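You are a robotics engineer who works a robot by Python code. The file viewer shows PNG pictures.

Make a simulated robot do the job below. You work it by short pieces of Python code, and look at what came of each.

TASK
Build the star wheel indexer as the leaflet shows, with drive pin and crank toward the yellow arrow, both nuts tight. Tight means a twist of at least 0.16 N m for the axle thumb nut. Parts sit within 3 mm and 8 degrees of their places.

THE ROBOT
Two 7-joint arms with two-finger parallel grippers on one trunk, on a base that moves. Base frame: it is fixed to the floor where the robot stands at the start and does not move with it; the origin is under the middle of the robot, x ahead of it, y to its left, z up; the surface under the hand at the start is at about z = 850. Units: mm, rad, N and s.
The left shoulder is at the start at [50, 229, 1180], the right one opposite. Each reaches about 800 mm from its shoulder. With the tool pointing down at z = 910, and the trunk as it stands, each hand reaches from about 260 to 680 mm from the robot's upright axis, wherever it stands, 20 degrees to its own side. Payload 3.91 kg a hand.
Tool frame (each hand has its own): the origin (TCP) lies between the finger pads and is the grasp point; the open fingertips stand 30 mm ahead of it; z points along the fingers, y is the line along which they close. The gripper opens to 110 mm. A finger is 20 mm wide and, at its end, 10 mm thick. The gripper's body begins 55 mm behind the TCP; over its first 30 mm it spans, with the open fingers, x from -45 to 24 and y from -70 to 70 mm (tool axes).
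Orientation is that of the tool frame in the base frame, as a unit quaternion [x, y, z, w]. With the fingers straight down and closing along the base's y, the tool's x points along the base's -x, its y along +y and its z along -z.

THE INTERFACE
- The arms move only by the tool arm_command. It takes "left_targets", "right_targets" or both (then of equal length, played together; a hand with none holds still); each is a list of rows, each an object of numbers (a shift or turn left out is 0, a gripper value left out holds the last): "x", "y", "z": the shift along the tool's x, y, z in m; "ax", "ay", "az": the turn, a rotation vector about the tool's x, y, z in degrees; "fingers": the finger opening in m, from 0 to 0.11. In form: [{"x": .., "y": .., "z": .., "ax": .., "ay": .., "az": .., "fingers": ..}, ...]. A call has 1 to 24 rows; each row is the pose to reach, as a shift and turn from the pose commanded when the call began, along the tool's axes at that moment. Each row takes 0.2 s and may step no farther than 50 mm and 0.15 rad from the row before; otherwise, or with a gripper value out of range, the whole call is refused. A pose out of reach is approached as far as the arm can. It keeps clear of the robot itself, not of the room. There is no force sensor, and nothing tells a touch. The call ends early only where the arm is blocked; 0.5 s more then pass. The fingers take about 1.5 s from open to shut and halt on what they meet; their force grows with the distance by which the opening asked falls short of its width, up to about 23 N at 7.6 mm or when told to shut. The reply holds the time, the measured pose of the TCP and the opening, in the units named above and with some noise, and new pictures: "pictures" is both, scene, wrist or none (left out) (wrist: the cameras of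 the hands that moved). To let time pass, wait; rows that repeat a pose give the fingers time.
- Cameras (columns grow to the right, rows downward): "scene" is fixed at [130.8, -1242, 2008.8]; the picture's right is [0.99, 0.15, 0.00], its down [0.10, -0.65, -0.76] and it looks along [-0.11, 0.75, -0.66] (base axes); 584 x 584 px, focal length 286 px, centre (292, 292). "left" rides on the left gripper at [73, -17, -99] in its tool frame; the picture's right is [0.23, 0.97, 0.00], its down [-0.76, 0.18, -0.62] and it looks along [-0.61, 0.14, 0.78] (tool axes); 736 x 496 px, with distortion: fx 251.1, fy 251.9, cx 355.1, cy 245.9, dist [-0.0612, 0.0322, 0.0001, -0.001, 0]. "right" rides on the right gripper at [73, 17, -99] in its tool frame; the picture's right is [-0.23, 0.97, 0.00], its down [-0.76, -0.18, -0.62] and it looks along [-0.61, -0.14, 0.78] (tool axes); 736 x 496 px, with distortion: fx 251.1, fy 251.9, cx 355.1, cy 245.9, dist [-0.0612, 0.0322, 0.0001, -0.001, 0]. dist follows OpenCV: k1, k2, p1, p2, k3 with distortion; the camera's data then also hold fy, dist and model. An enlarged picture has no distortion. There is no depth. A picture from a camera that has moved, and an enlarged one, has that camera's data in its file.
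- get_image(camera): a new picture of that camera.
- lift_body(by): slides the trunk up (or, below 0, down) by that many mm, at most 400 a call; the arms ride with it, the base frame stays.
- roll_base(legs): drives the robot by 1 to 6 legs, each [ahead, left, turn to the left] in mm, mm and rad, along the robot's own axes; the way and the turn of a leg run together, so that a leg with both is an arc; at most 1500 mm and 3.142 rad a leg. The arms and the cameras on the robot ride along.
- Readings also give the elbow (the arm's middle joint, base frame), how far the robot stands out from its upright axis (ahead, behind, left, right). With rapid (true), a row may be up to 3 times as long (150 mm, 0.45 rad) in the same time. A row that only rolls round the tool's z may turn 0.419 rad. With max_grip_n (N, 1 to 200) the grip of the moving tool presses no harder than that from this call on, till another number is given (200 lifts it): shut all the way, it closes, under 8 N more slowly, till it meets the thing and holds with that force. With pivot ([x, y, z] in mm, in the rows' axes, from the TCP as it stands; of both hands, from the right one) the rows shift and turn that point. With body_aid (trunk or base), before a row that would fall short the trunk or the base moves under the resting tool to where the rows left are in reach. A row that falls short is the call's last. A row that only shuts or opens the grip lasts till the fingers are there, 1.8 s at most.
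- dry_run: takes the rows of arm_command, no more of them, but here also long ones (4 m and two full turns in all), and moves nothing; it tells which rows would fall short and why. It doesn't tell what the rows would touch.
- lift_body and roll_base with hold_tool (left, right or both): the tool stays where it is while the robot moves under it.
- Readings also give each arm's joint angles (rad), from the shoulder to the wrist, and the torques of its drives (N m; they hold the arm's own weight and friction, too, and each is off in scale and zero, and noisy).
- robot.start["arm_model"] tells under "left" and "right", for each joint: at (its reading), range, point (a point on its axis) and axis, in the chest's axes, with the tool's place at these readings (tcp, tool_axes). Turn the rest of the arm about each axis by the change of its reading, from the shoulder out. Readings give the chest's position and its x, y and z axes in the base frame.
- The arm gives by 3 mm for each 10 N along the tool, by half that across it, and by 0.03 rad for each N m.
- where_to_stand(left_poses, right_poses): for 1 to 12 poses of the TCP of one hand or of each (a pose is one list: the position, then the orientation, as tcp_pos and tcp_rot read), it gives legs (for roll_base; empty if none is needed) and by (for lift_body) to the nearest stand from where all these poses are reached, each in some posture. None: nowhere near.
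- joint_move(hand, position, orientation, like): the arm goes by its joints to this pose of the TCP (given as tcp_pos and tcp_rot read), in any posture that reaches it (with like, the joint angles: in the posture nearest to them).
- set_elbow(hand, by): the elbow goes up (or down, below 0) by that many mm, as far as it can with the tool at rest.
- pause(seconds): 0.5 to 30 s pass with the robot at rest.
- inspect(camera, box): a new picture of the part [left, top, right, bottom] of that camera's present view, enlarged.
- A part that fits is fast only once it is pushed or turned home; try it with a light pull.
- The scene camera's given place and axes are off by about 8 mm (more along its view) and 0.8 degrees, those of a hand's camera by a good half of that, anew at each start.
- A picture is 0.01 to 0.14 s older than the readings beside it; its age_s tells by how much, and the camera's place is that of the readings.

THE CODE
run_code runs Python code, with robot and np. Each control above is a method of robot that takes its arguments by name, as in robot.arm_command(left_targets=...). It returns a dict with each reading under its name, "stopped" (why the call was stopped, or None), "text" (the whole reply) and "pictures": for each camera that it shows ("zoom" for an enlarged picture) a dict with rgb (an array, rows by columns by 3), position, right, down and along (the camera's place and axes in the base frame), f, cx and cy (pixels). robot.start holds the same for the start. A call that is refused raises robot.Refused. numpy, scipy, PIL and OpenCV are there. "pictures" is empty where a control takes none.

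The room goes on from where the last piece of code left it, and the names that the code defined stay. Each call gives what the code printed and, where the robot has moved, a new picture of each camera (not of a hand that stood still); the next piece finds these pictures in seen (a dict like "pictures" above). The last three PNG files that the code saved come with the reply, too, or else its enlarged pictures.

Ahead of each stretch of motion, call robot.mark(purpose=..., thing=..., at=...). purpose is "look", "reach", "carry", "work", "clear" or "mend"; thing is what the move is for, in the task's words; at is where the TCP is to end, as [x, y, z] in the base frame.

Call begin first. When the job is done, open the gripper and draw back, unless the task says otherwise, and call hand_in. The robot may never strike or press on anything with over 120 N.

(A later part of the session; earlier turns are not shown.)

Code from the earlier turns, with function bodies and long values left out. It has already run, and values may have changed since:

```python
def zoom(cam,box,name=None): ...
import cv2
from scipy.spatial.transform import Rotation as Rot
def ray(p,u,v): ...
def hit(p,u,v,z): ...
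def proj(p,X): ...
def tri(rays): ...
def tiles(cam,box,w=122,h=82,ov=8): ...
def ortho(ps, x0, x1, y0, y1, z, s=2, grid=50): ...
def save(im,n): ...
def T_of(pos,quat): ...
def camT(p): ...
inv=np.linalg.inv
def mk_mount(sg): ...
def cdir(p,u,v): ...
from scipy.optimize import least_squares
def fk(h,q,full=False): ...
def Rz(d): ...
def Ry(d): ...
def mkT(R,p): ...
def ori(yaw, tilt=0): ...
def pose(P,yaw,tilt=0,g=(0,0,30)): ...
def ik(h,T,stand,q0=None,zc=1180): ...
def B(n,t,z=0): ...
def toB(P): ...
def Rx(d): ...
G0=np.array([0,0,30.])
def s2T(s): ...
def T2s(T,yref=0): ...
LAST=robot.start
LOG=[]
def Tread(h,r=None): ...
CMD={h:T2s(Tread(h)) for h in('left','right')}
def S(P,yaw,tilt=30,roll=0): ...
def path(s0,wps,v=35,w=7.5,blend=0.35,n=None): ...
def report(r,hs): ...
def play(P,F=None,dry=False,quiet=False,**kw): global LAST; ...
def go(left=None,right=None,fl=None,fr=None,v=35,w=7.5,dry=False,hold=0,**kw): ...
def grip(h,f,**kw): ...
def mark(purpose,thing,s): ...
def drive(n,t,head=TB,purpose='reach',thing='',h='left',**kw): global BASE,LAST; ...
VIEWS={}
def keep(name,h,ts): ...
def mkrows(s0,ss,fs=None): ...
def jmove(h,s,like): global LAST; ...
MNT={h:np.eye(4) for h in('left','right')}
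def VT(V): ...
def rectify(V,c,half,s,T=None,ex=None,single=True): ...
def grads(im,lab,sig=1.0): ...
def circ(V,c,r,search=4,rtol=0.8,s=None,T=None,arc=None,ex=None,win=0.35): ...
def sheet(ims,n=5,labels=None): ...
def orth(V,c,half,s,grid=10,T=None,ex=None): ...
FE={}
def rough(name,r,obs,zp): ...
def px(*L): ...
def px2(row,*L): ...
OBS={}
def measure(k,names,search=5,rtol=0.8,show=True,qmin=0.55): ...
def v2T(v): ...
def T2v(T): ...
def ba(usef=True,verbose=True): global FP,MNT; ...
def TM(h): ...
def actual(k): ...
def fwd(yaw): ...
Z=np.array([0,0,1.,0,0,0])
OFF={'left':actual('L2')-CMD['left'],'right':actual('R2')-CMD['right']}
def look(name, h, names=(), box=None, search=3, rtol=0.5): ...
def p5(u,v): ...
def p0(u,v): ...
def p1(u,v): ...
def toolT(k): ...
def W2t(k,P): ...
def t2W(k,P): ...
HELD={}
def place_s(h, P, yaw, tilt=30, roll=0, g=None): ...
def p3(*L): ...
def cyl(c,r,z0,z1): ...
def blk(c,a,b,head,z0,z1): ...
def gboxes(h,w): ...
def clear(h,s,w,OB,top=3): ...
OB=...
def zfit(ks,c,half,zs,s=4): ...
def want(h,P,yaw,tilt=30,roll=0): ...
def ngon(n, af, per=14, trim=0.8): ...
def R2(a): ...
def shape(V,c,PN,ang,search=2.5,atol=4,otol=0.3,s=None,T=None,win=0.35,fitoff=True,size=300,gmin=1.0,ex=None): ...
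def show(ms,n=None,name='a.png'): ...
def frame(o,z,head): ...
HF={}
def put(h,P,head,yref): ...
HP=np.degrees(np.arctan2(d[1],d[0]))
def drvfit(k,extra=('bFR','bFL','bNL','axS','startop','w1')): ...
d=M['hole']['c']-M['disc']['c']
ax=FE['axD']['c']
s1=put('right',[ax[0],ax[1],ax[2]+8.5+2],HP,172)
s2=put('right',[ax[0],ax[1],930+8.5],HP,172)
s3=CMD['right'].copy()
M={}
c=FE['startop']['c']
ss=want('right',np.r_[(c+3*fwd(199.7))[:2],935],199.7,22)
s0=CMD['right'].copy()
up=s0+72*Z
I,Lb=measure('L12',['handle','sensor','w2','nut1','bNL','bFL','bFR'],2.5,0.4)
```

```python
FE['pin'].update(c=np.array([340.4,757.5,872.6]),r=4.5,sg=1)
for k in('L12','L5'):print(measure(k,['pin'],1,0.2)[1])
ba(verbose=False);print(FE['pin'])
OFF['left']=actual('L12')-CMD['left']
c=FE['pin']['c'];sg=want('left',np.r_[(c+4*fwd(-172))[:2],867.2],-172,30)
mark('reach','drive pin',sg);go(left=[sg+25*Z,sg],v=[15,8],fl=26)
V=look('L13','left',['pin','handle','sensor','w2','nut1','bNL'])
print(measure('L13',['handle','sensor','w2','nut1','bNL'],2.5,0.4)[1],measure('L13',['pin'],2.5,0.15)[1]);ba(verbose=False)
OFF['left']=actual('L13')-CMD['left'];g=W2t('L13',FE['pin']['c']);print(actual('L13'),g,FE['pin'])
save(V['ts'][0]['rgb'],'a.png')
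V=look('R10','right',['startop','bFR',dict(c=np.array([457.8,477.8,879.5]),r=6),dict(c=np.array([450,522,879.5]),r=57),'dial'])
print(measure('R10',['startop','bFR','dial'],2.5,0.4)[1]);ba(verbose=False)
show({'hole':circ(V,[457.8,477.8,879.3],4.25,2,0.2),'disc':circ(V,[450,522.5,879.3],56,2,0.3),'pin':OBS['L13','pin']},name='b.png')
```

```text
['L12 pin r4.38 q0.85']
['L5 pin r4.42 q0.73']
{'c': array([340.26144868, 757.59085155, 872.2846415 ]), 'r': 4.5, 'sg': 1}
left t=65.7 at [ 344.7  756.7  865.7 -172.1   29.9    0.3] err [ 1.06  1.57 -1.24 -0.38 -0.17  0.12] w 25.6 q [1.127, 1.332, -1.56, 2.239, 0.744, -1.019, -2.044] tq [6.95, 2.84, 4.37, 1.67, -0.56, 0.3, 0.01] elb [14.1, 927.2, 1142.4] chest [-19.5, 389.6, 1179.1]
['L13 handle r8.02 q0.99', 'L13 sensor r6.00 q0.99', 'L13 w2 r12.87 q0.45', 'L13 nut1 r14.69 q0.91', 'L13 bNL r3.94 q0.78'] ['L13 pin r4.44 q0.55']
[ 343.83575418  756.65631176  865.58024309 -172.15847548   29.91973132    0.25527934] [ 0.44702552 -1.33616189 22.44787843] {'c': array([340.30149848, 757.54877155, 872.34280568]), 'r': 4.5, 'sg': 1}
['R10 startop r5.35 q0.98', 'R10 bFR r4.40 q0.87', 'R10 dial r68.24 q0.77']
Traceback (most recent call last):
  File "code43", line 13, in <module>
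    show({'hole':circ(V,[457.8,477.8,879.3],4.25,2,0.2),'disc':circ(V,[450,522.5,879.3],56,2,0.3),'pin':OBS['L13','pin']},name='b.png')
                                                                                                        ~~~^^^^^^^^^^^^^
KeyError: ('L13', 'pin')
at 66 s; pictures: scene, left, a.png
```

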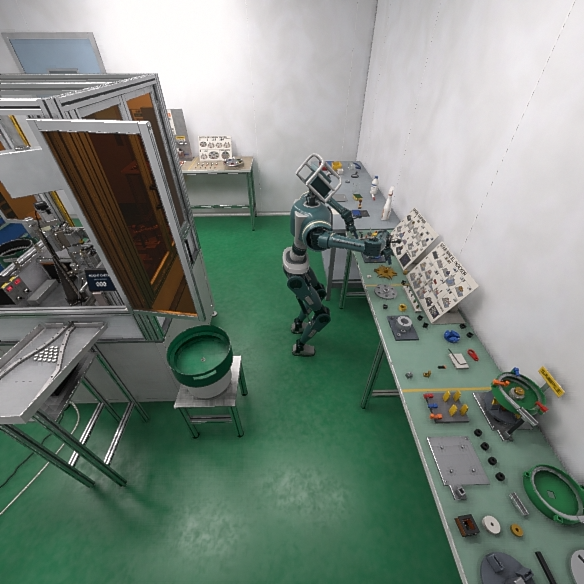

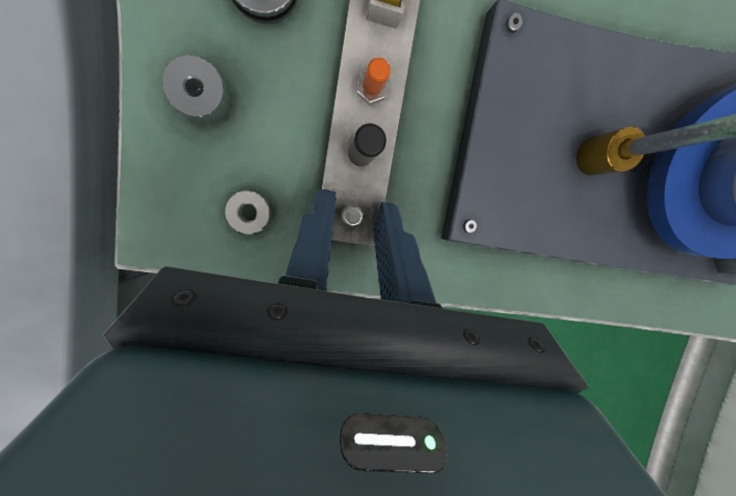

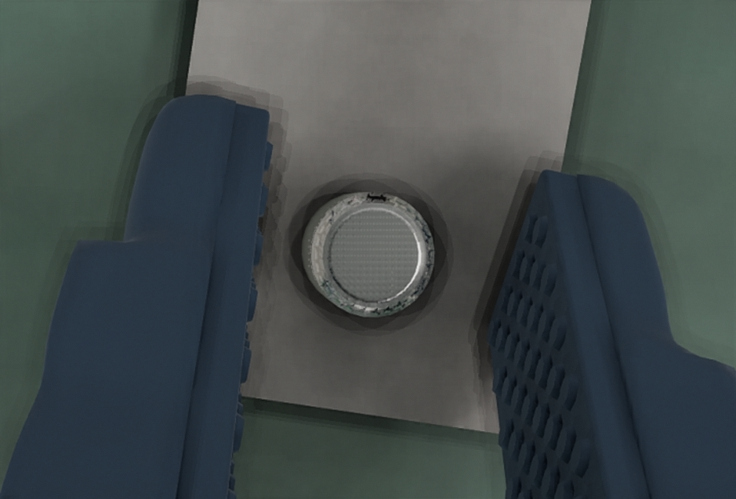

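```python
show({'hole':circ(V,[457.8,477.8,879.3],4.25,2,0.2),'disc':circ(V,[450,522.5,879.3],56,2,0.3)},name='b.png')
def closeon(h,g,dz=0,f=0,**kw):
    s=CMD[h].copy();s[:3]+=s2T(s)[:3,1]*g[1];s[2]+=dz
    return play({h:np.array([s,s])},{h:[None,f]},**kw)
closeon('left',g,0.6)
assert 8<LAST['left_width']<13
g[1]=0;g+=ori(-172,30).T@[0,0,-0.5];HELD['left']=g
HOLE=np.array([457.8,477.8,879.4])
OFF['left'][:3]=[0.3,2,-0.3]
s1=place_s('left',HOLE+[0,0,12.3+10+14],-172,30)
for ds in(0,-12,-24):print(clear('left',s1+OFF['left']+ds*Z,20,{k:OB[k] for k in('axD','axS','drv','socket')}))
print('right at',toB(CMD['right'][:3]),'left to',toB(s1[:3]))
```

```text
hole [457.86 477.66 879.3 ] r/off 4.21 q 1.00 
disc [450.08 521.88 879.3 ] r/off 55.85 q 0.90 
left t=66.3 at [ 343.9  758.9  867.6 -172.1   29.9    0.3] err [ 0.45  2.45  0.07 -0.38 -0.17  0.12] w 10.6 q [1.131, 1.335, -1.559, 2.236, 0.752, -1.014, -2.053] tq [7.15, 3.56, 4.37, 1.36, -0.44, 0.24, -0.02] elb [11.0, 927.4, 1141.9] chest [-19.5, 389.6, 1179.1]
[(4.6, 'drv', 'up-1'), (11.6, 'axD', 'up-1'), (36.1, 'socket', 'tip1')]
[(2.4, 'drv', 'tip-1'), (11.6, 'axD', 'up-1'), (29.2, 'socket', 'tip1')]
[(-3.9, 'drv', 'tip-1'), (11.6, 'axD', 'up-1'), (23.0, 'socket', 'mid1')]
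right at [573.01728254 252.28690449 935.94745049] left to [533.82936069 392.74558847 909.73615811]
at 66 s; pictures: scene, left, b.png
```

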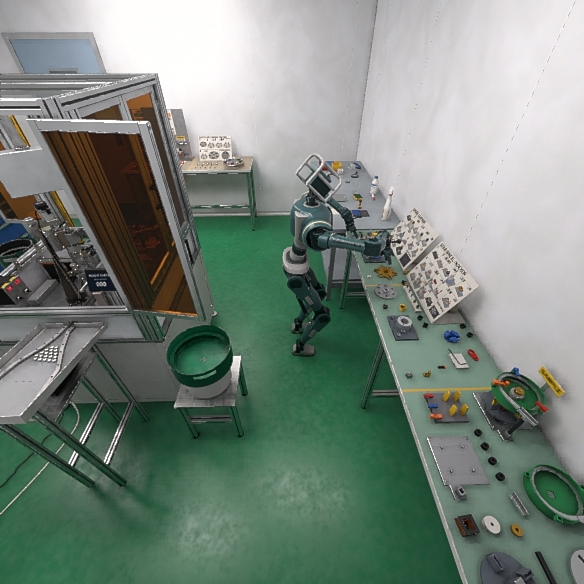

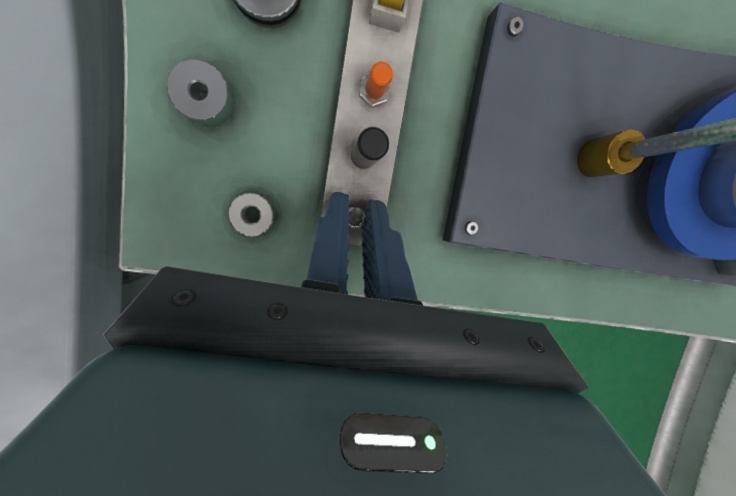

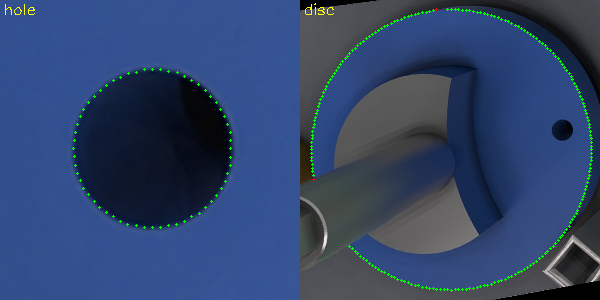

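```python
OFF['right']=actual('R10')-CMD['right'];print(OFF['right'])
M={'hex':shape(VIEWS['R10'],FE['startop']['c'],ngon(6,20.2),-10.2,1.5,2,0.3)}
# star outline: slot walls and concave arcs
def starPN(sw=6.3,rl=32.5):
    P=[];N=[]
    for k in range(6):
        R=R2(60*k)
        for x in np.linspace(47,74,12):
            for sg in(1,-1):P.append(R@[x,sg*sw]);N.append(R@[0,-sg])
        R=R2(60*k+30)
        for a in np.radians(np.linspace(-45,45,16)):P.append(R@[90-rl*np.cos(a),rl*np.sin(a)]);N.append(R@[np.cos(a),-np.sin(a)])
    return np.array(P),np.array(N)
V=look('R10','right',['startop',dict(c=FE['startop']['c']*[1,1,0]+[0,0,857],r=80),'bFR','dial']);print(measure('R10',['startop','bFR','dial'],2.5,0.4)[1]);ba(verbose=False)
for k in('R10','L1','R1'):M[k]=shape(VIEWS[k],FE['startop']['c']*[1,1,0]+[0,0,857.3],starPN(),-10.2,1.5,1,0.6,size=600,win=0.8)
M['hex']['dbg']=cv2.resize(M['hex']['dbg'],(600,600));show(M,2)
```

```text
[ 1.00356585  1.63865364 -1.00194644 -0.24682144 -0.01303009 -0.02114025]
['R10 startop r5.35 q0.98', 'R10 bFR r4.41 q0.87', 'R10 dial r68.21 q0.78']
hex [521.21 346.64 882.9 ] r/off -0.26 q 0.83 ang -10.03
R10 [521.02 346.51 857.3 ] r/off -0.12 q 0.49 ang -10.24
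L1 [521.54 346.68 857.3 ] r/off -0.13 q 0.63 ang -10.23
R1 [521.23 347.06 857.3 ] r/off -0.17 q 0.65 ang -10.22
at 66 s; pictures: a.png
```

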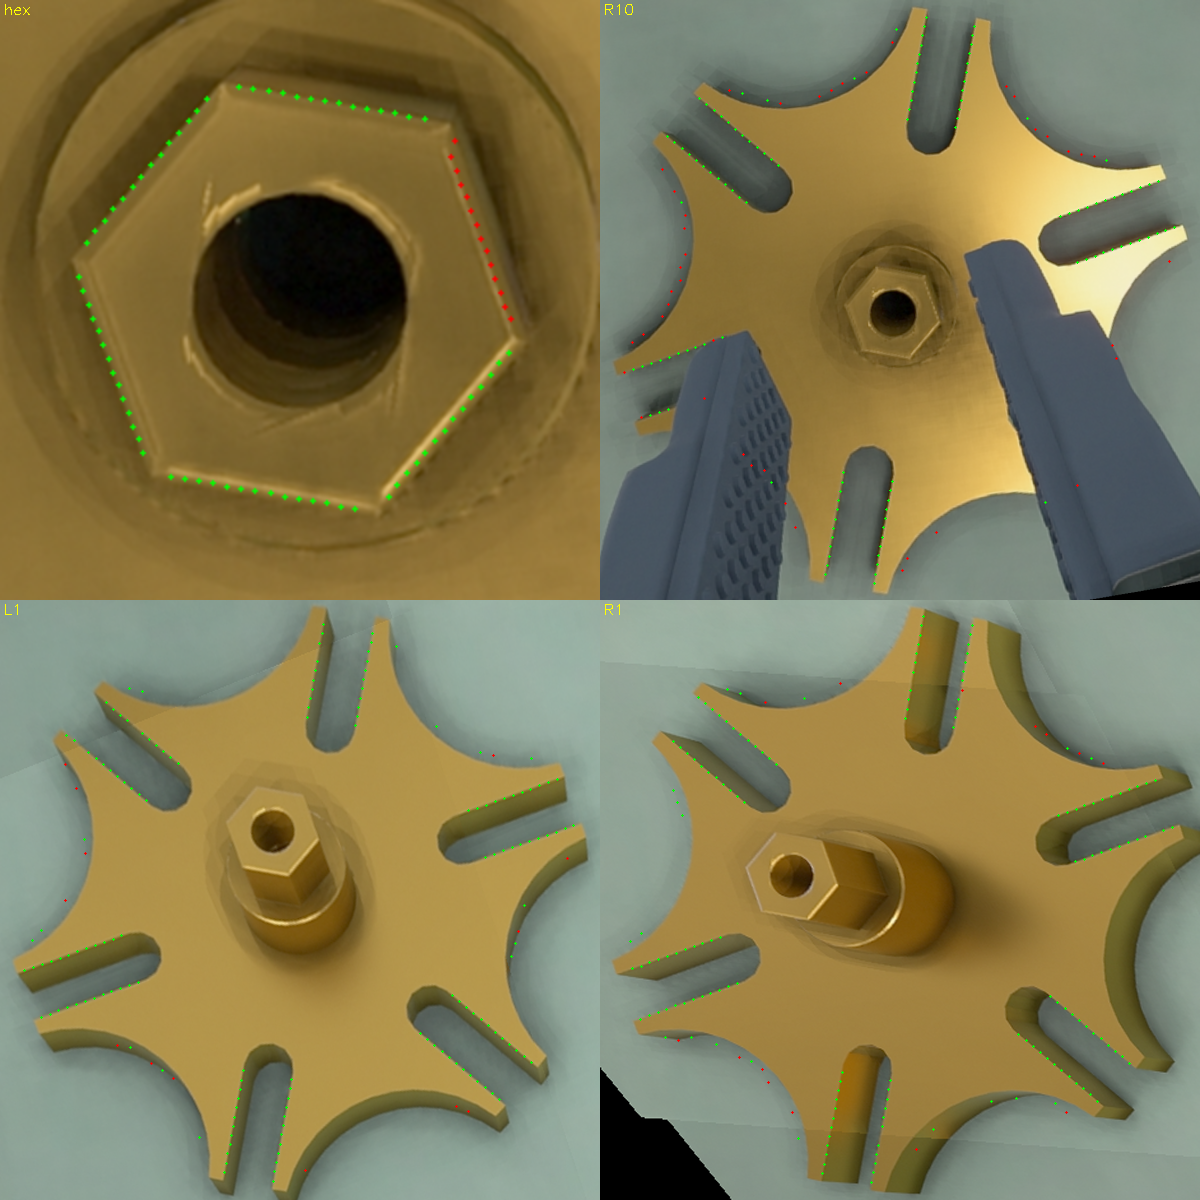

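```python
OFF['right']=actual('R10')-CMD['right']
c=FE['startop']['c'].copy();sg=want('right',np.r_[(c+3*fwd(199.8))[:2],876.3],199.8,22)
mark('reach','star wheel',sg);go(right=[sg+22*Z,sg],v=[15,8],fr=34)
V=look('R11','right',['startop','bFR','dial']);print(measure('R11',['startop','bFR','dial'],2.5,0.4)[1]);ba(verbose=False)
OFF['right']=actual('R11')-CMD['right'];c=FE['startop']['c'].copy();g=W2t('R11',c);print(actual('R11'),g)
assert abs(g[1])<3 and actual('R11')[2]>874
HF['right']=inv(toolT('R11'))@frame(c,[0,0,1],-10.23);HF['right'][1,3]=0
closeon('right',g)
assert 17<LAST['right_width']<22
s0=CMD['right'].copy();sw=S(B(535,185,1000),210,22)
mark('carry','star wheel',sw);go(right=[s0+55*Z,sw],v=[18,28])
s0=CMD['left'].copy()
mark('carry','drive pin',s1)
go(left=[s0+14*Z,s0+70*Z,S(B(470,620,990),-172,30),S(B(505,430,995),-172,30),S([s1[0],s1[1],960],-172,30),s1],v=[5,25,35,35,25,15],dry=True)
```

```text
right t=68.2 at [522.5 346.6 878.5 199.8  22.1   0.2] err [-0.36  0.71  1.17 -0.27  0.06  0.2 ] w 34.4 q [1.627, 0.644, -1.958, 1.787, 1.161, -1.028, -1.997] tq [13.62, 0.5, 7.06, -0.88, -0.29, 0.23, -0.05] elb [358.4, 52.3, 1185.0] chest [-19.5, 389.6, 1179.1]
['R11 startop r5.34 q1.00', 'R11 bFR r4.36 q0.73', 'R11 dial r67.68 q0.44']
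[523.45545437 347.23594875 877.39062611 199.87004942  22.24427655   0.20342961] [-0.18286153 -0.11846686 23.88931751]
right t=68.8 at [524.5 348.1 878.2 199.8  22.2   0.2] err [ 1.63  2.11  0.9  -0.28  0.17  0.22] w 19.7 q [1.625, 0.641, -1.957, 1.782, 1.162, -1.03, -1.997] tq [13.66, -0.93, 7.1, -0.76, -0.19, 0.45, -0.03] elb [357.7, 52.7, 1184.2] chest [-19.5, 389.5, 1179.1]
right t=71.0 at [ 498.2  275.9 1000.3  210.1   21.7    0.1] err [ 1.57  4.29  0.33  0.09 -0.29  0.1 ] w 19.7 q [1.871, 0.97, -1.857, 2.009, 1.456, -1.18, -2.41] tq [15.59, -0.96, 10.58, -2.67, -0.59, 0.76, -0.05] elb [298.4, -34.3, 1232.5] chest [-20.1, 387.2, 1182.3]
21 rows; every row is in reach
at 71 s; pictures: scene, right, 375_zoom.png, 376_zoom.png, 377_zoom.png
```

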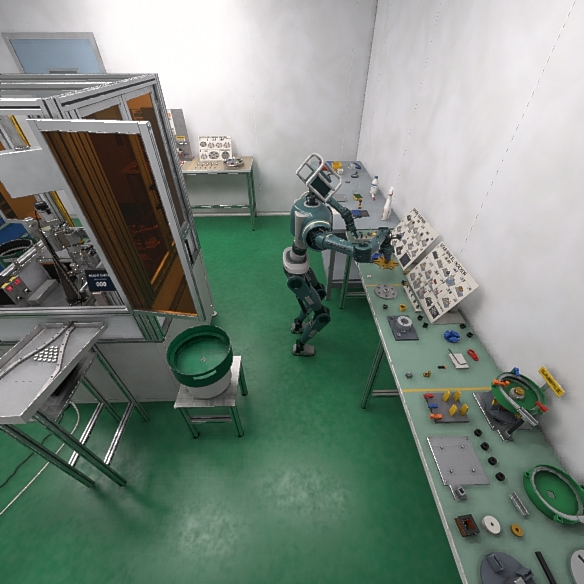

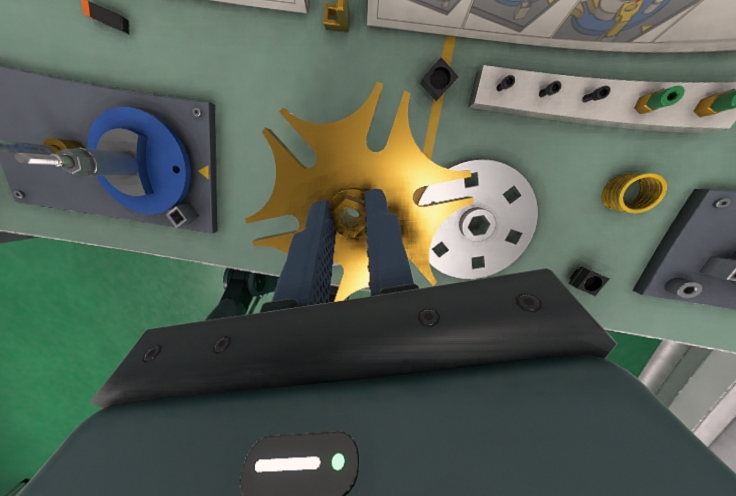

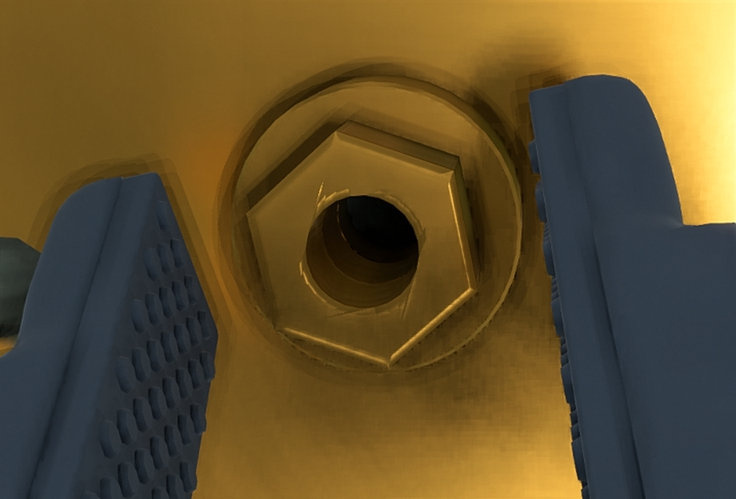

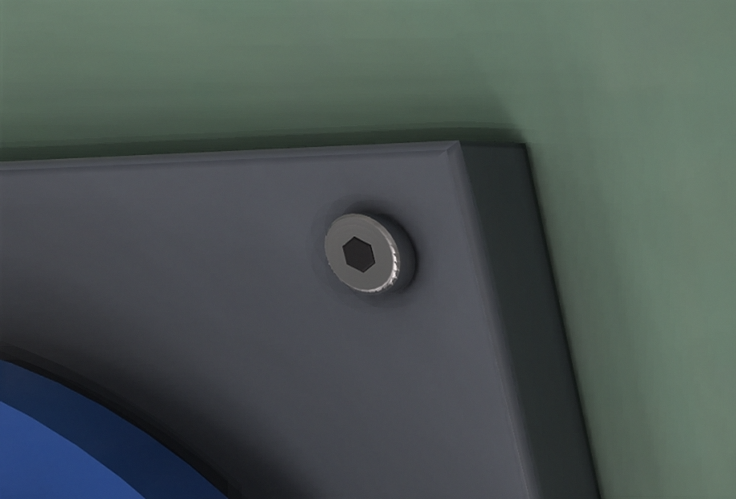

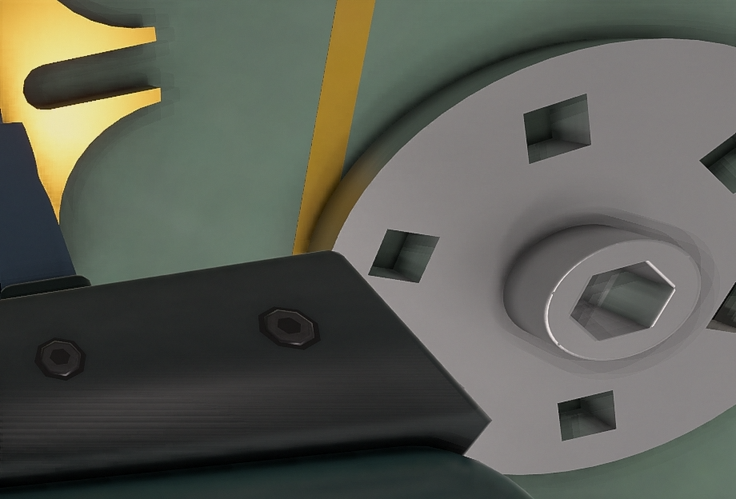

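```python
def chk(h,wps,w,OBs,v=20,top=2):
    P=path(CMD[h],wps,v);r=sorted((clear(h,s+OFF[h],w,OBs,1)[0],i) for i,s in enumerate(P));print('min clearance',r[:top],'of',len(P))
HOLE=np.array([457.86,477.66,879.4]);OFF['left'][:3]=[0.4,2.2,-0.3]
s1=place_s('left',HOLE+[0,0,12.3+10+6],-172,30)
lw=[s0+14*Z,s0+70*Z,S(B(460,620,985),-172,30),S(B(485,410,995),-172,30),S([s1[0],s1[1],955],-172,30),s1]
OB['drv']=np.vstack([cyl(FE['axD']['c'],12,879,942),cyl(FE['axD']['c'],56,870,879.5)])
chk('left',lw,11,{k:OB[k] for k in('axD','axS','drv','socket','handle')})
mark('carry','drive pin',s1);go(left=lw,v=[5,25,35,35,25,15])
FE['disc2']=dict(c=np.array([450.05,522.2,879.4]),r=56);FE['hole2']=dict(c=HOLE.copy(),r=4.22)
V=look('L14','left',[dict(c=HOLE+[0,0,25],r=8),'bFR','bFL','axD','axS','w1'])
print(measure('L14',['bFR','bFL','axD','axS','w1'],2.5,0.4,qmin=0.7)[1]);ba(verbose=False)
M={'pin':circ(V,t2W('L14',HELD['left']),4.42,1.5,0.1),'pino':circ(V,t2W('L14',HELD['left'])-[0,0,1.4],5.9,1.5,0.2)};show(M);print(actual('L14')-CMD['left'])
save(V['ts'][0]['rgb'],'b.png');p=zoom('right',[120,120,243,203],'c.png')
```

```text
min clearance [((9.2, 'drv', 'up-1'), 24), ((9.2, 'drv', 'up-1'), 25)] of 26
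left t=75.8 at [ 462.5  479.7  901.  -171.7   30.2    0.1] err [ 1.73  3.8  -0.76 -0.11  0.01  0.15] w 10.6 q [1.328, 0.307, -1.593, 1.81, 0.796, -1.487, -1.639] tq [12.63, -1.2, 5.01, 1.45, -0.64, 0.01, 0.02] elb [259.5, 749.0, 1107.6] chest [-19.7, 387.6, 1180.2]
['L14 bFR r4.34 q0.82', 'L14 axD r2.99 q0.60', 'L14 w1 r12.57 q0.15']
pin [458.1  478.64 906.6 ] r/off 4.40 q 0.40 
pino [457.94 478.63 905.2 ] r/off 6.02 q 0.47 
[ 1.17951025  3.44635146 -1.39076465 -0.09192238 -0.06525177  0.09560656]
at 76 s; pictures: scene, left, a.png, b.png, c.png
```

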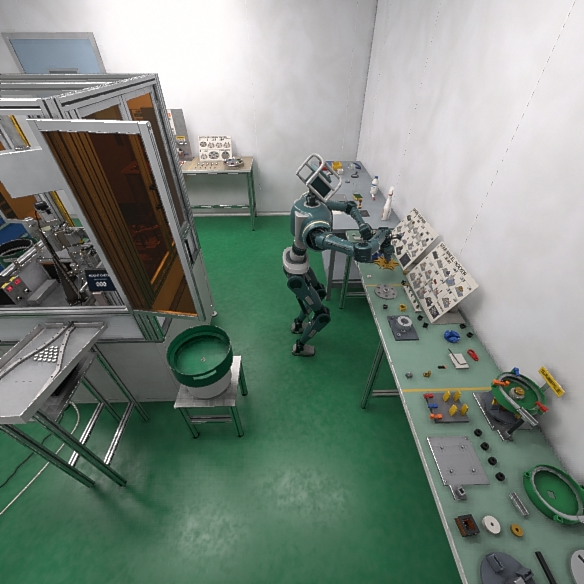

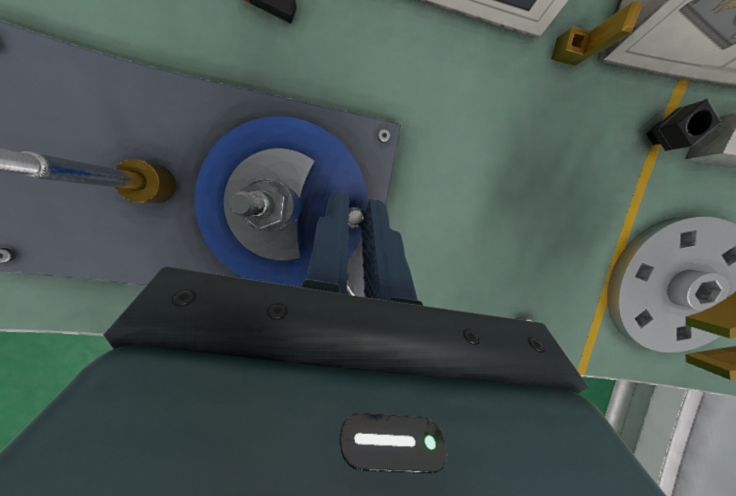

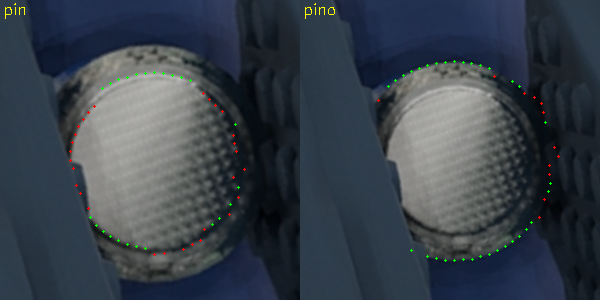

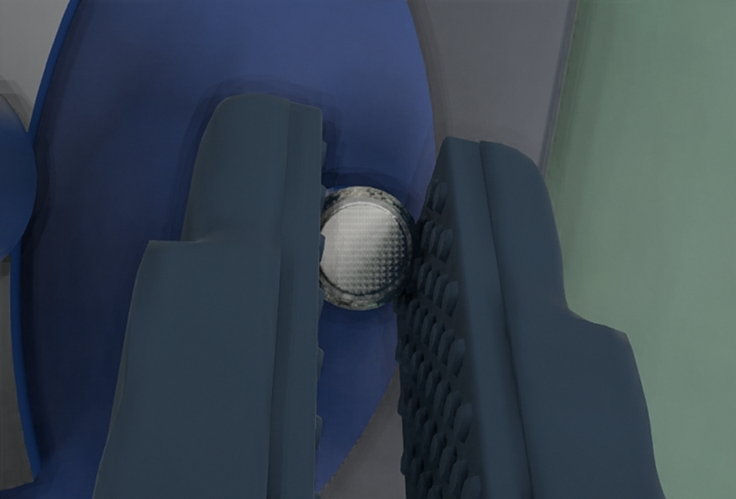

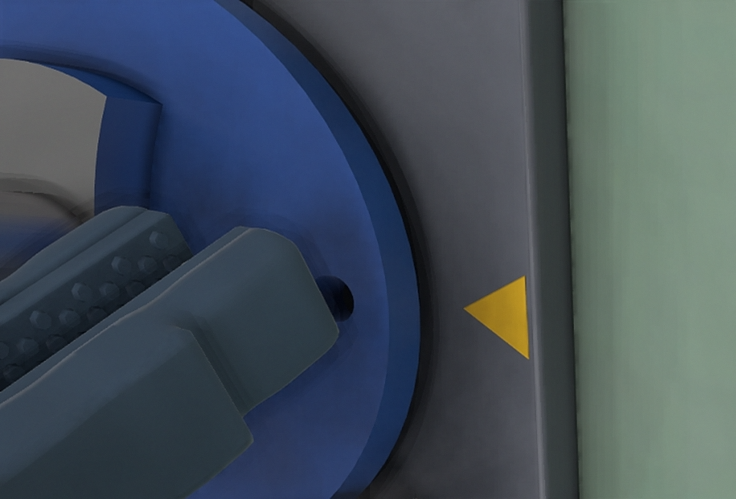

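```python
def fitf(V,f,search=2.5):
    if 'PN' in f: return shape(V,f['c'],f['PN'],f['ang'],search,f.get('atol',0.6),0.15)
    return circ(V,f['c'],f['r'],search,f.get('rtol',0.3),arc=f.get('arc'))
def reg(k,names,search=3,qmin=0.45,verbose=True,it=2):
    V=VIEWS[k];h=V['h'];T0=V['T']@MNT[h];Tt=V['tcp']@TM(h)
    for i in range(it):
        ms={}
        for n in names:
            m=fitf(V,FE[n],search if i==0 else 0.8)
            if m and m['q']>FE[n].get('qmin',qmin):ms[n]=m
        def f(x,parts=False):
            T=T0@v2T(x);e=[np.cross(T[:3,:3].T@(FE[n]['c']-T[:3,3]),m['d'])/np.hypot(0.1,m['dist']*3e-4)/FE[n].get('sg',1) for n,m in ms.items()]
            er=[(np.linalg.norm(FE[n]['c']-T[:3,3])-m['dist']*FE[n]['r']/m['r'])/(m['dist']*0.08/FE[n]['r']) for n,m in ms.items() if 'PN' not in FE[n] and FE[n]['r']>30]
            if parts:return e
            return np.r_[np.ravel(e),er,x/[.8,.8,.8,1.2,1.2,1.2],T2v(inv(Tt)@T)/[1.3,1.3,1.3,2.5,2.5,2.5]]
        s=least_squares(f,np.zeros(6),loss='soft_l1',f_scale=1.5);V['Tr']=T0@v2T(s.x)
    V['ms']=ms
    if V['cmd'] is not None and np.allclose(V['cmd'],CMD[h]):OFF[h]=actual(k)-CMD[h]
    if verbose:print(k,'reg',s.x.round(1),{n:(round(float(np.linalg.norm(e)),1),round(m['q'],2)) for (n,m),e in zip(ms.items(),f(s.x,True))},'off',OFF[h].round(2))
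    return ms
VC=[0]
def see(h,names,extra=(),**kw):
    VC[0]+=1;k='%s%d'%(h[0].upper(),100+VC[0]);V=look(k,h,list(extra)+list(names));reg(k,names,**kw);return k,V
FE['bFR']['r']=FE['bFL']['r']=FE['bNL']['r']=4.4;FE['w1']['r']=FE['w2']['r']=12.97;FE['dial']['r']=68;FE['startop']['r']=5.3;FE['handle']['r']=7.95;FE['sensor']['r']=5.95;FE['nut1']['r']=FE['nut2']['r']=14.63
V=look('L14','left',[dict(c=HOLE+[0,0,25],r=8),'bFR','bNL','axD','dial','disc2'])
V9=look('R12','right',['hole2','bFR','disc2','axD','axS','bNL','dial'])
print(measure('R12',['hole2','bFR','disc2','axD','axS','bNL'],2.5,0.3)[1],measure('R10',['hole2','disc2'],1.5,0.3)[1],measure('L14',['bFR','bNL','axD','dial','disc2'],2.5,0.3,qmin=0.5)[1]);ba(verbose=False)
print(FE['hole2'],FE['disc2'])
M={'pin':circ(V,t2W('L14',HELD['left']),4.42,1.5,0.1),'pino':circ(V,t2W('L14',HELD['left'])-[0,0,1.4],5.95,1.5,0.0)}
M.update({n:OBS['L14',n] for n in('bFR','bNL','axD','dial','disc2') if ('L14',n) in OBS});show(M,7);print(actual('L14')-CMD['left'],t2W('L14',HELD['left']))
```

```text
['R12 hole2 r4.05 q0.60', 'R12 bFR r4.35 q1.00', 'R12 disc2 r55.61 q0.72', 'R12 axD r2.96 q0.83'] [] ['L14 bFR r4.33 q0.80', 'L14 axD r2.99 q0.62', 'L14 dial r67.90 q0.72', 'L14 disc2 r55.89 q0.75']
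{'c': array([457.92467872, 477.50750511, 879.26337758]), 'r': 4.22} {'c': array([449.80373901, 522.33579225, 878.63828056]), 'r': 56}
pin [457.96 478.59 906.47] r/off 4.24 q 0.43 
pino [458.   478.48 905.07] r/off 5.95 q 0.37 
bFR [521.6  473.87 863.38] r/off 4.33 q 0.80 
axD [450.22 523.28 967.49] r/off 2.99 q 0.62 
dial [502.69 145.24 859.  ] r/off 67.90 q 0.72 
disc2 [449.95 522.89 879.4 ] r/off 55.89 q 0.75 
[ 1.20184277  3.38254952 -1.52631269 -0.073685   -0.05447257  0.08634349] [458.64861612 478.82499355 906.46523476]
at 76 s; pictures: none, as the robot has not moved
```

```python
HELD['left']=W2t('L14',np.array([458.0,478.5,906.47]))
HOLE=np.array([457.9,477.58,879.3]);FE['disc2']['c']=np.array([449.9,522.3,879.0]);FE['disc2']['r']=55.95
s=CMD['left'].copy();s[:3]+=[-0.1,-0.9,-5]
mark('carry','drive pin',s-10*Z);go(left=s,v=2.5)
k,V=see('left',['bFR','axD','dial','disc2'],[dict(c=HOLE+[0,0,22],r=8)])
M={'pin':circ(V,t2W(k,HELD['left']),4.42,1.0,0.1),'pino':circ(V,t2W(k,HELD['left'])-[0,0,1.4],5.95,1.0,0.0)};show(M);print(t2W(k,HELD['left'])-HOLE)
```

```text
left t=77.0 at [ 462.6  476.7  895.1 -171.7   30.1    0.1] err [ 1.88  1.7  -1.59 -0.11 -0.1   0.14] w 10.6 q [1.319, 0.298, -1.599, 1.803, 0.787, -1.484, -1.634] tq [13.15, -0.74, 4.92, 1.59, -0.61, -0.05, 0.01] elb [261.8, 746.7, 1103.3] chest [-19.7, 387.6, 1180.2]
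L101 reg [ 0.2  0.  -0.4 -0.4 -0.1 -0.1] {'bFR': (0.5, np.float64(0.82)), 'axD': (0.2, np.float64(0.6)), 'dial': (0.2, np.float64(0.69)), 'disc2': (0.5, np.float64(0.74))} off [ 1.1   1.92 -1.08 -0.06 -0.02  0.14]
pin [457.97 476.33 901.91] r/off 4.38 q 0.40 
pino [457.85 476.16 900.51] r/off 5.95 q 0.38 
[-0.10329877 -1.4382402  22.61116562]
at 77 s; pictures: scene, left, a.png
```

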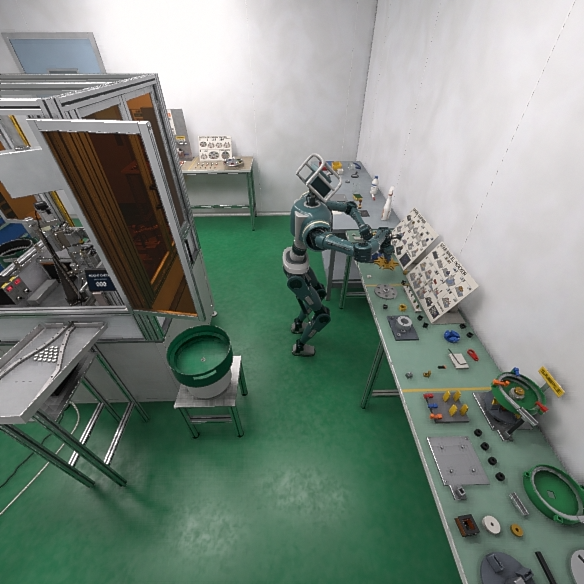

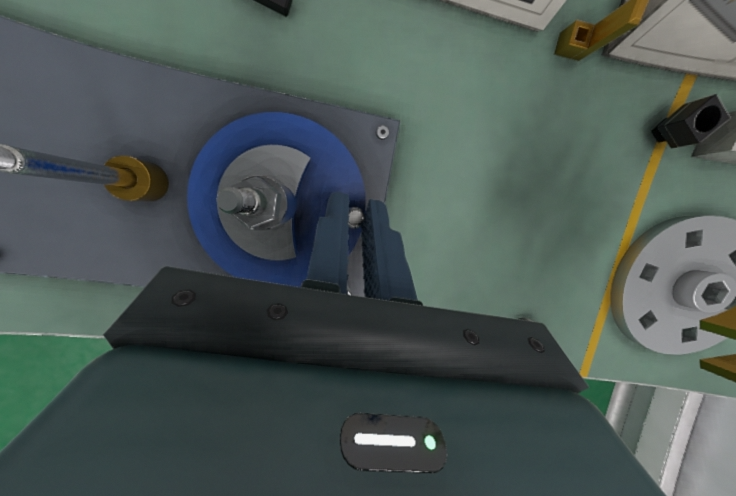

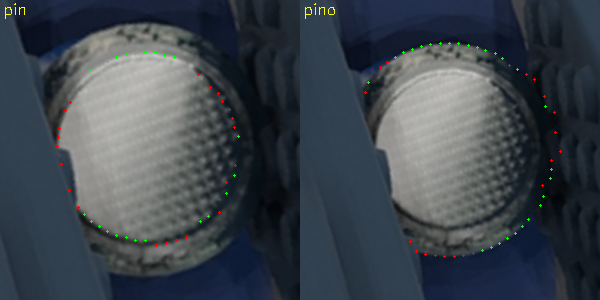

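```python
s=CMD['left'].copy();s[:3]+=[0.0,0.8,-1]
go(left=s,v=2.5)
k,V=see('left',['bFR','axD','dial','disc2'],[dict(c=HOLE+[0,0,22],r=8)])
print(t2W(k,HELD['left'])-HOLE)
save(V['ts'][0]['rgb'],'a.png')
```

```text
left t=77.6 at [ 460.9  477.9  894.9 -171.7   30.2    0.1] err [ 0.23  2.1  -0.86 -0.11  0.01  0.15] w 10.6 q [1.319, 0.302, -1.599, 1.808, 0.787, -1.484, -1.634] tq [12.77, -0.09, 4.86, 1.7, -0.61, -0.02, 0.05] elb [258.3, 748.4, 1106.7] chest [-19.8, 387.7, 1180.2]
L102 reg [ 0.6  0.1 -1.3  0.   1.4  0.4] {'bFR': (0.4, np.float64(0.87)), 'axD': (0.0, np.float64(0.55)), 'dial': (0.2, np.float64(0.69)), 'disc2': (0.3, np.float64(0.75))} off [ 0.23  1.78 -0.24 -0.1  -0.03  0.15]
[-0.97724522 -0.77957974 22.45107259]
at 78 s; pictures: scene, a.png
```

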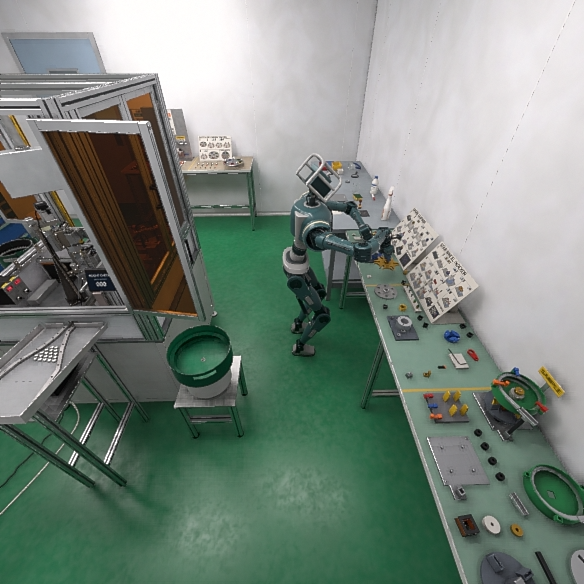

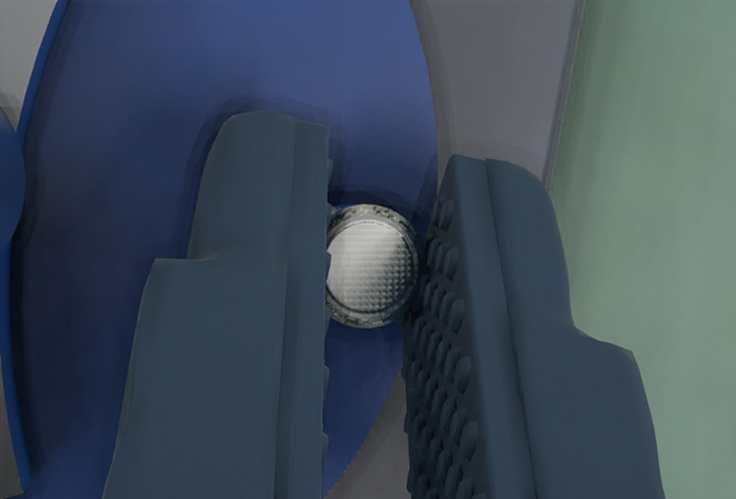

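```python
s=CMD['left'].copy();s[:3]+=[0.2,0.3,-5.5]
mark('work','drive pin',s-5*Z);go(left=s,v=1.2)
k,V=see('left',['bFR','axD','dial','disc2'],[dict(c=HOLE+[0,0,18],r=8)])
M={'pin':circ(V,t2W(k,HELD['left']),4.42,1.0,0.1),'pino':circ(V,t2W(k,HELD['left'])-[0,0,1.4],5.95,1.0,0.0)};show(M)
print(t2W(k,HELD['left'])-HOLE)
```

```text
left t=79.3 at [ 461.3  478.1  892.1 -171.7   30.1    0.1] err [ 0.38  2.    1.91 -0.11 -0.1   0.14] w 10.6 q [1.312, 0.304, -1.604, 1.803, 0.78, -1.475, -1.634] tq [13.38, -0.54, 4.96, 1.25, -0.64, 0.07, 0.01] elb [260.2, 751.0, 1100.9] chest [-19.8, 387.6, 1180.2]
L103 reg [ 0.8  0.3  0.8 -0.3  1.4  0.1] {'bFR': (1.1, np.float64(0.67)), 'axD': (0.6, np.float64(0.62)), 'dial': (0.5, np.float64(0.66)), 'disc2': (0.6, np.float64(0.7))} off [ 0.05  2.61  0.56 -0.07 -0.11  0.11]
pin [457.13 478.07 897.06] r/off 4.40 q 0.45 
pino [456.94 477.93 895.66] r/off 5.95 q 0.38 
[-0.94712807  0.35452369 17.75831557]
at 79 s; pictures: scene, left, a.png
```

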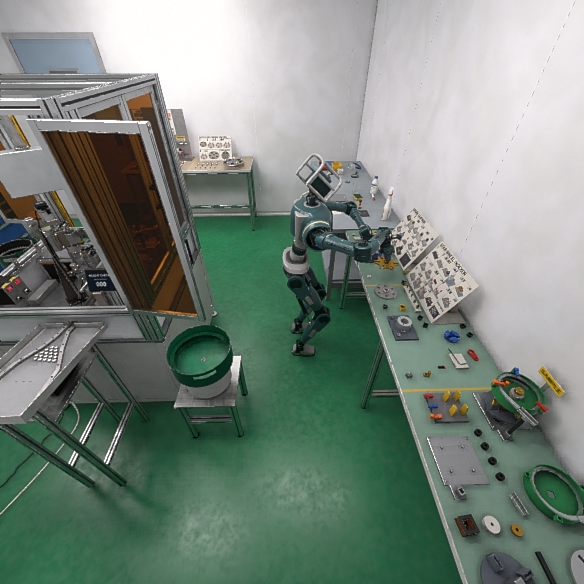

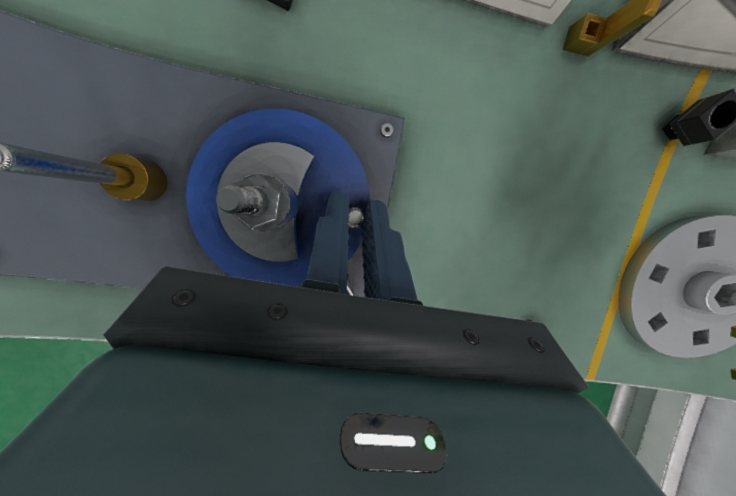

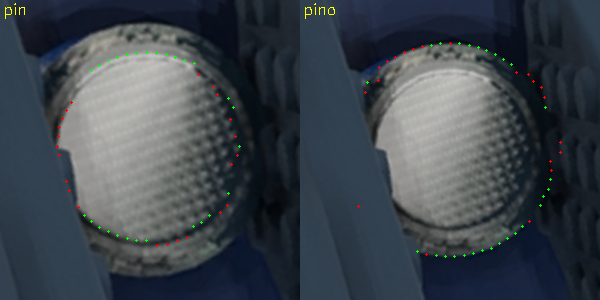

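```python
s=CMD['left'].copy();s[:3]+=[0.7,-0.2,-6.5]
go(left=s,v=1.3)
k,V=see('left',['bFR','axD','dial','disc2'],[dict(c=HOLE+[0,0,13],r=8)])
M={'pin':circ(V,t2W(k,HELD['left']),4.42,1.0,0.1),'pino':circ(V,t2W(k,HELD['left'])-[0,0,1.4],5.95,1.0,0.0)};show(M)
print(t2W(k,HELD['left'])-HOLE)
p=zoom('right',[120,120,243,203],'c.png')
```

```text
left t=80.7 at [ 462.   477.6  886.2 -171.4   30.4   -0.2] err [ 0.37  1.71  2.48  0.2   0.17 -0.11] w 10.6 q [1.306, 0.297, -1.611, 1.792, 0.766, -1.47, -1.63] tq [10.1, -1.84, 3.43, 0.83, -0.32, 0.83, 0.02] elb [259.3, 744.9, 1099.9] chest [-19.7, 387.8, 1179.1]
L104 reg [ 0.8  0.4 -0.3 -0.6  0.6  1.3] {'bFR': (0.5, np.float64(0.78)), 'axD': (0.4, np.float64(0.63)), 'dial': (0.4, np.float64(0.63)), 'disc2': (0.5, np.float64(0.69))} off [ 0.29  2.31  2.95  0.08  0.09 -0.03]
pin [458.02 477.61 892.94] r/off 4.38 q 0.52 
pino [457.82 477.41 891.54] r/off 5.95 q 0.34 
[-0.02200038 -0.17660524 13.63695956]
at 81 s; pictures: scene, left, a.png, c.png
```

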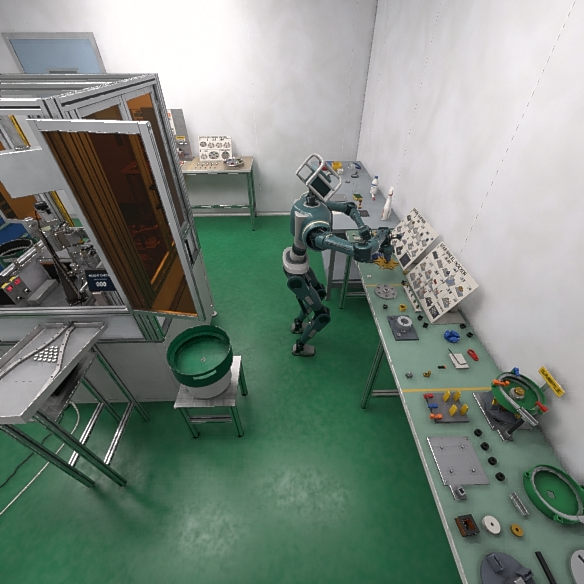

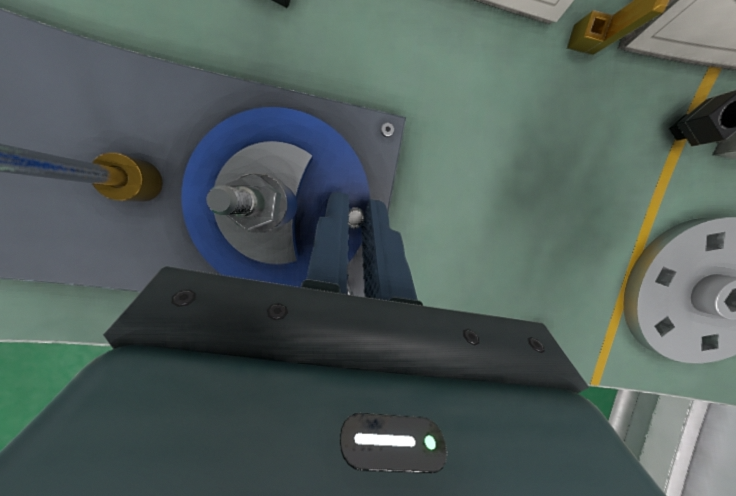

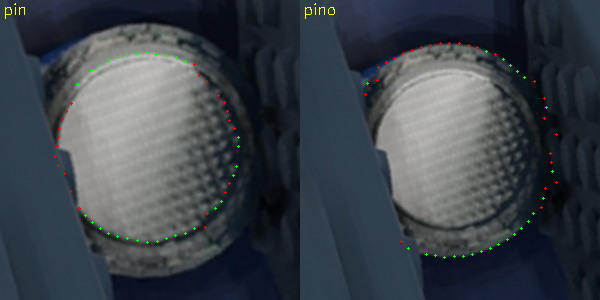

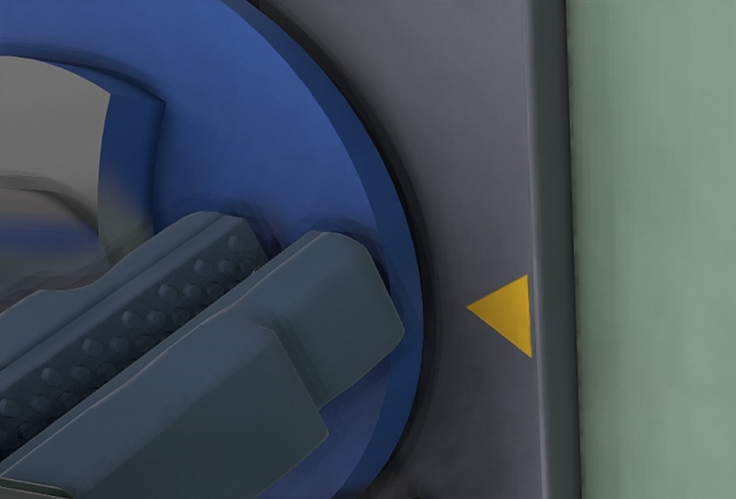

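```python
def jac(h,r):
    q=np.array(r[h+'_joint angles']);Rc=np.array(r['chest axes']).T;F0=fk(h,q);p0=(F0@np.r_[G0,1])[:3];J=np.zeros((6,7))
    for i in range(7):
        d=q.copy();d[i]+=1e-4;F=fk(h,d);J[:3,i]=Rc@((F@np.r_[G0,1])[:3]-p0)/1e-4/1e3;J[3:,i]=Rc@Rot.from_matrix(F[:3,:3]@F0[:3,:3].T).as_rotvec()/1e-4
    return J
def force(h,r0,r=None):
    r=r or LAST;dt=np.array(r[h+'_joint torques'])-np.array(r0[h+'_joint torques']);w=1/np.array([.7,.9,.4,.5,.15,.15,.06])
    return -np.linalg.lstsq(jac(h,r)[:3].T*w[:,None],dt*w,rcond=None)[0].round(1)   # force on the hand
r0=LOG[-3][1];print(force('left',r0,LOG[-2][1]),force('left',r0))
s=CMD['left'].copy();s[2]-=4
go(left=s,v=1.5);print(force('left',r0))
k,V=see('left',['bFR','axD','dial','disc2'],[dict(c=HOLE+[0,0,13],r=8)])
M={'pin':circ(V,t2W(k,HELD['left']),4.42,1.0,0.1),'pino':circ(V,t2W(k,HELD['left'])-[0,0,1.4],5.95,1.0,0.0)};show(M)
print(t2W(k,HELD['left'])-HOLE)
p=zoom('right',[120,120,243,203],'c.png')
```

```text
[-0.7  0.3  0.1] [-3.8  3.6  7.7]
left t=81.9 at [ 462.6  477.8  886.  -171.6   30.8    0.2] err [1.   1.84 6.3  0.   0.62 0.22] w 10.6 q [1.304, 0.3, -1.613, 1.794, 0.757, -1.466, -1.627] tq [7.57, -1.0, 1.76, 1.29, 0.58, 0.58, 0.01] elb [258.7, 746.3, 1095.8] chest [-20.0, 387.6, 1179.0]
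[-1.   3.  11.2]
L105 reg [ 1.7  0.7 -0.7 -1.   1.  -0.5] {'bFR': (0.2, np.float64(0.8)), 'axD': (0.8, np.float64(0.63)), 'dial': (0.2, np.float64(0.64)), 'disc2': (1.1, np.float64(0.68))} off [0.86 2.49 6.69 0.04 0.56 0.15]
pin [458.6  477.66 892.64] r/off 4.41 q 0.47 
pino [458.45 477.51 891.24] r/off 5.95 q 0.34 
[ 0.4898868   0.01504667 13.3439898 ]
at 82 s; pictures: scene, a.png, c.png
```

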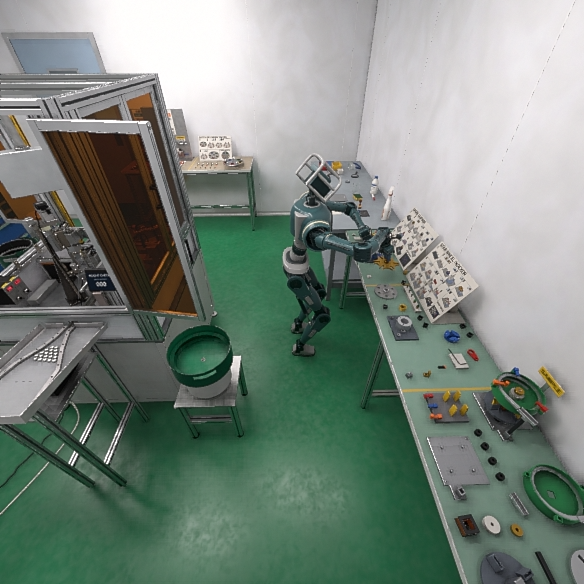

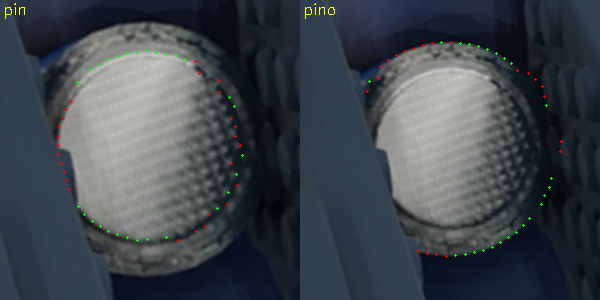

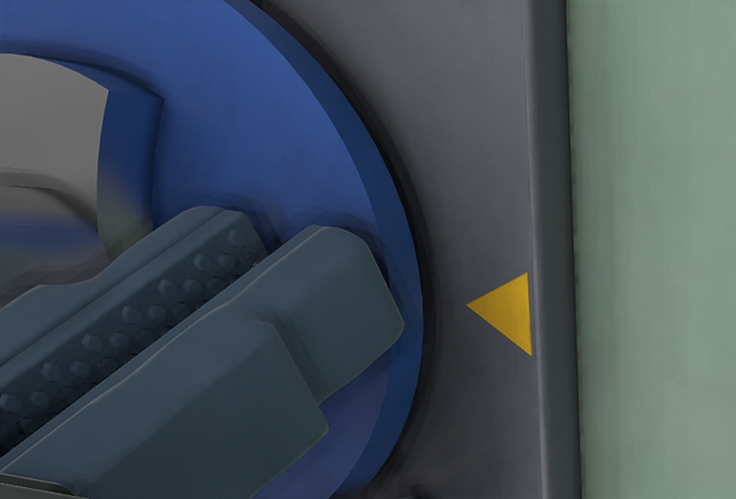

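```python
rough('hc',1,{'L12':(360-534/14,777-63/14),'L5':(360-496/14,777-(685-561)/14)},872);print('head height',FE['pin']['c'][2]-FE['hc']['c'][2])
pA=zoom('right',[120,120,243,203])
s=CMD['left'].copy();s[2]+=6.7+3
mark('work','drive pin',s);go(left=s,v=3);print(force('left',r0))
pB=zoom('right',[120,120,243,203]);save(np.hstack([pA['rgb'],pB['rgb']]),'c.png')
k,V=see('left',['bFR','axD','dial'],[dict(c=HOLE+[0,0,13],r=8),'disc2'])
print(t2W(k,HELD['left'])-HOLE, circ(V,FE['disc2']['c'],56,2,1.5)['r'])
```

```text
hc [321.2 772.4 862.6] [0.3 0.3]
head height 9.73871191095725
left t=83.2 at [ 461.6  478.1  891.2 -171.7   30.1    0.1] err [-0.02  2.2   1.81 -0.11 -0.1   0.14] w 10.6 q [1.325, 0.3, -1.621, 1.798, 0.787, -1.463, -1.625] tq [13.5, -0.69, 5.28, 1.22, -0.58, 0.16, -0.03] elb [259.4, 745.1, 1103.6] chest [-19.1, 388.3, 1180.1]
[-0.4  0.7 -0.4]
L106 reg [ 0.4  0.4 -0.2 -0.1  0.7 -0.4] {'bFR': (0.8, np.float64(0.77)), 'axD': (0.7, np.float64(0.78)), 'dial': (0.4, np.float64(0.65))} off [ 0.29  2.49  0.48 -0.09 -0.05  0.14]
[-0.01161184  0.03007578 16.87968757] 55.85052217482354
at 83 s; pictures: scene, left, c.png
```

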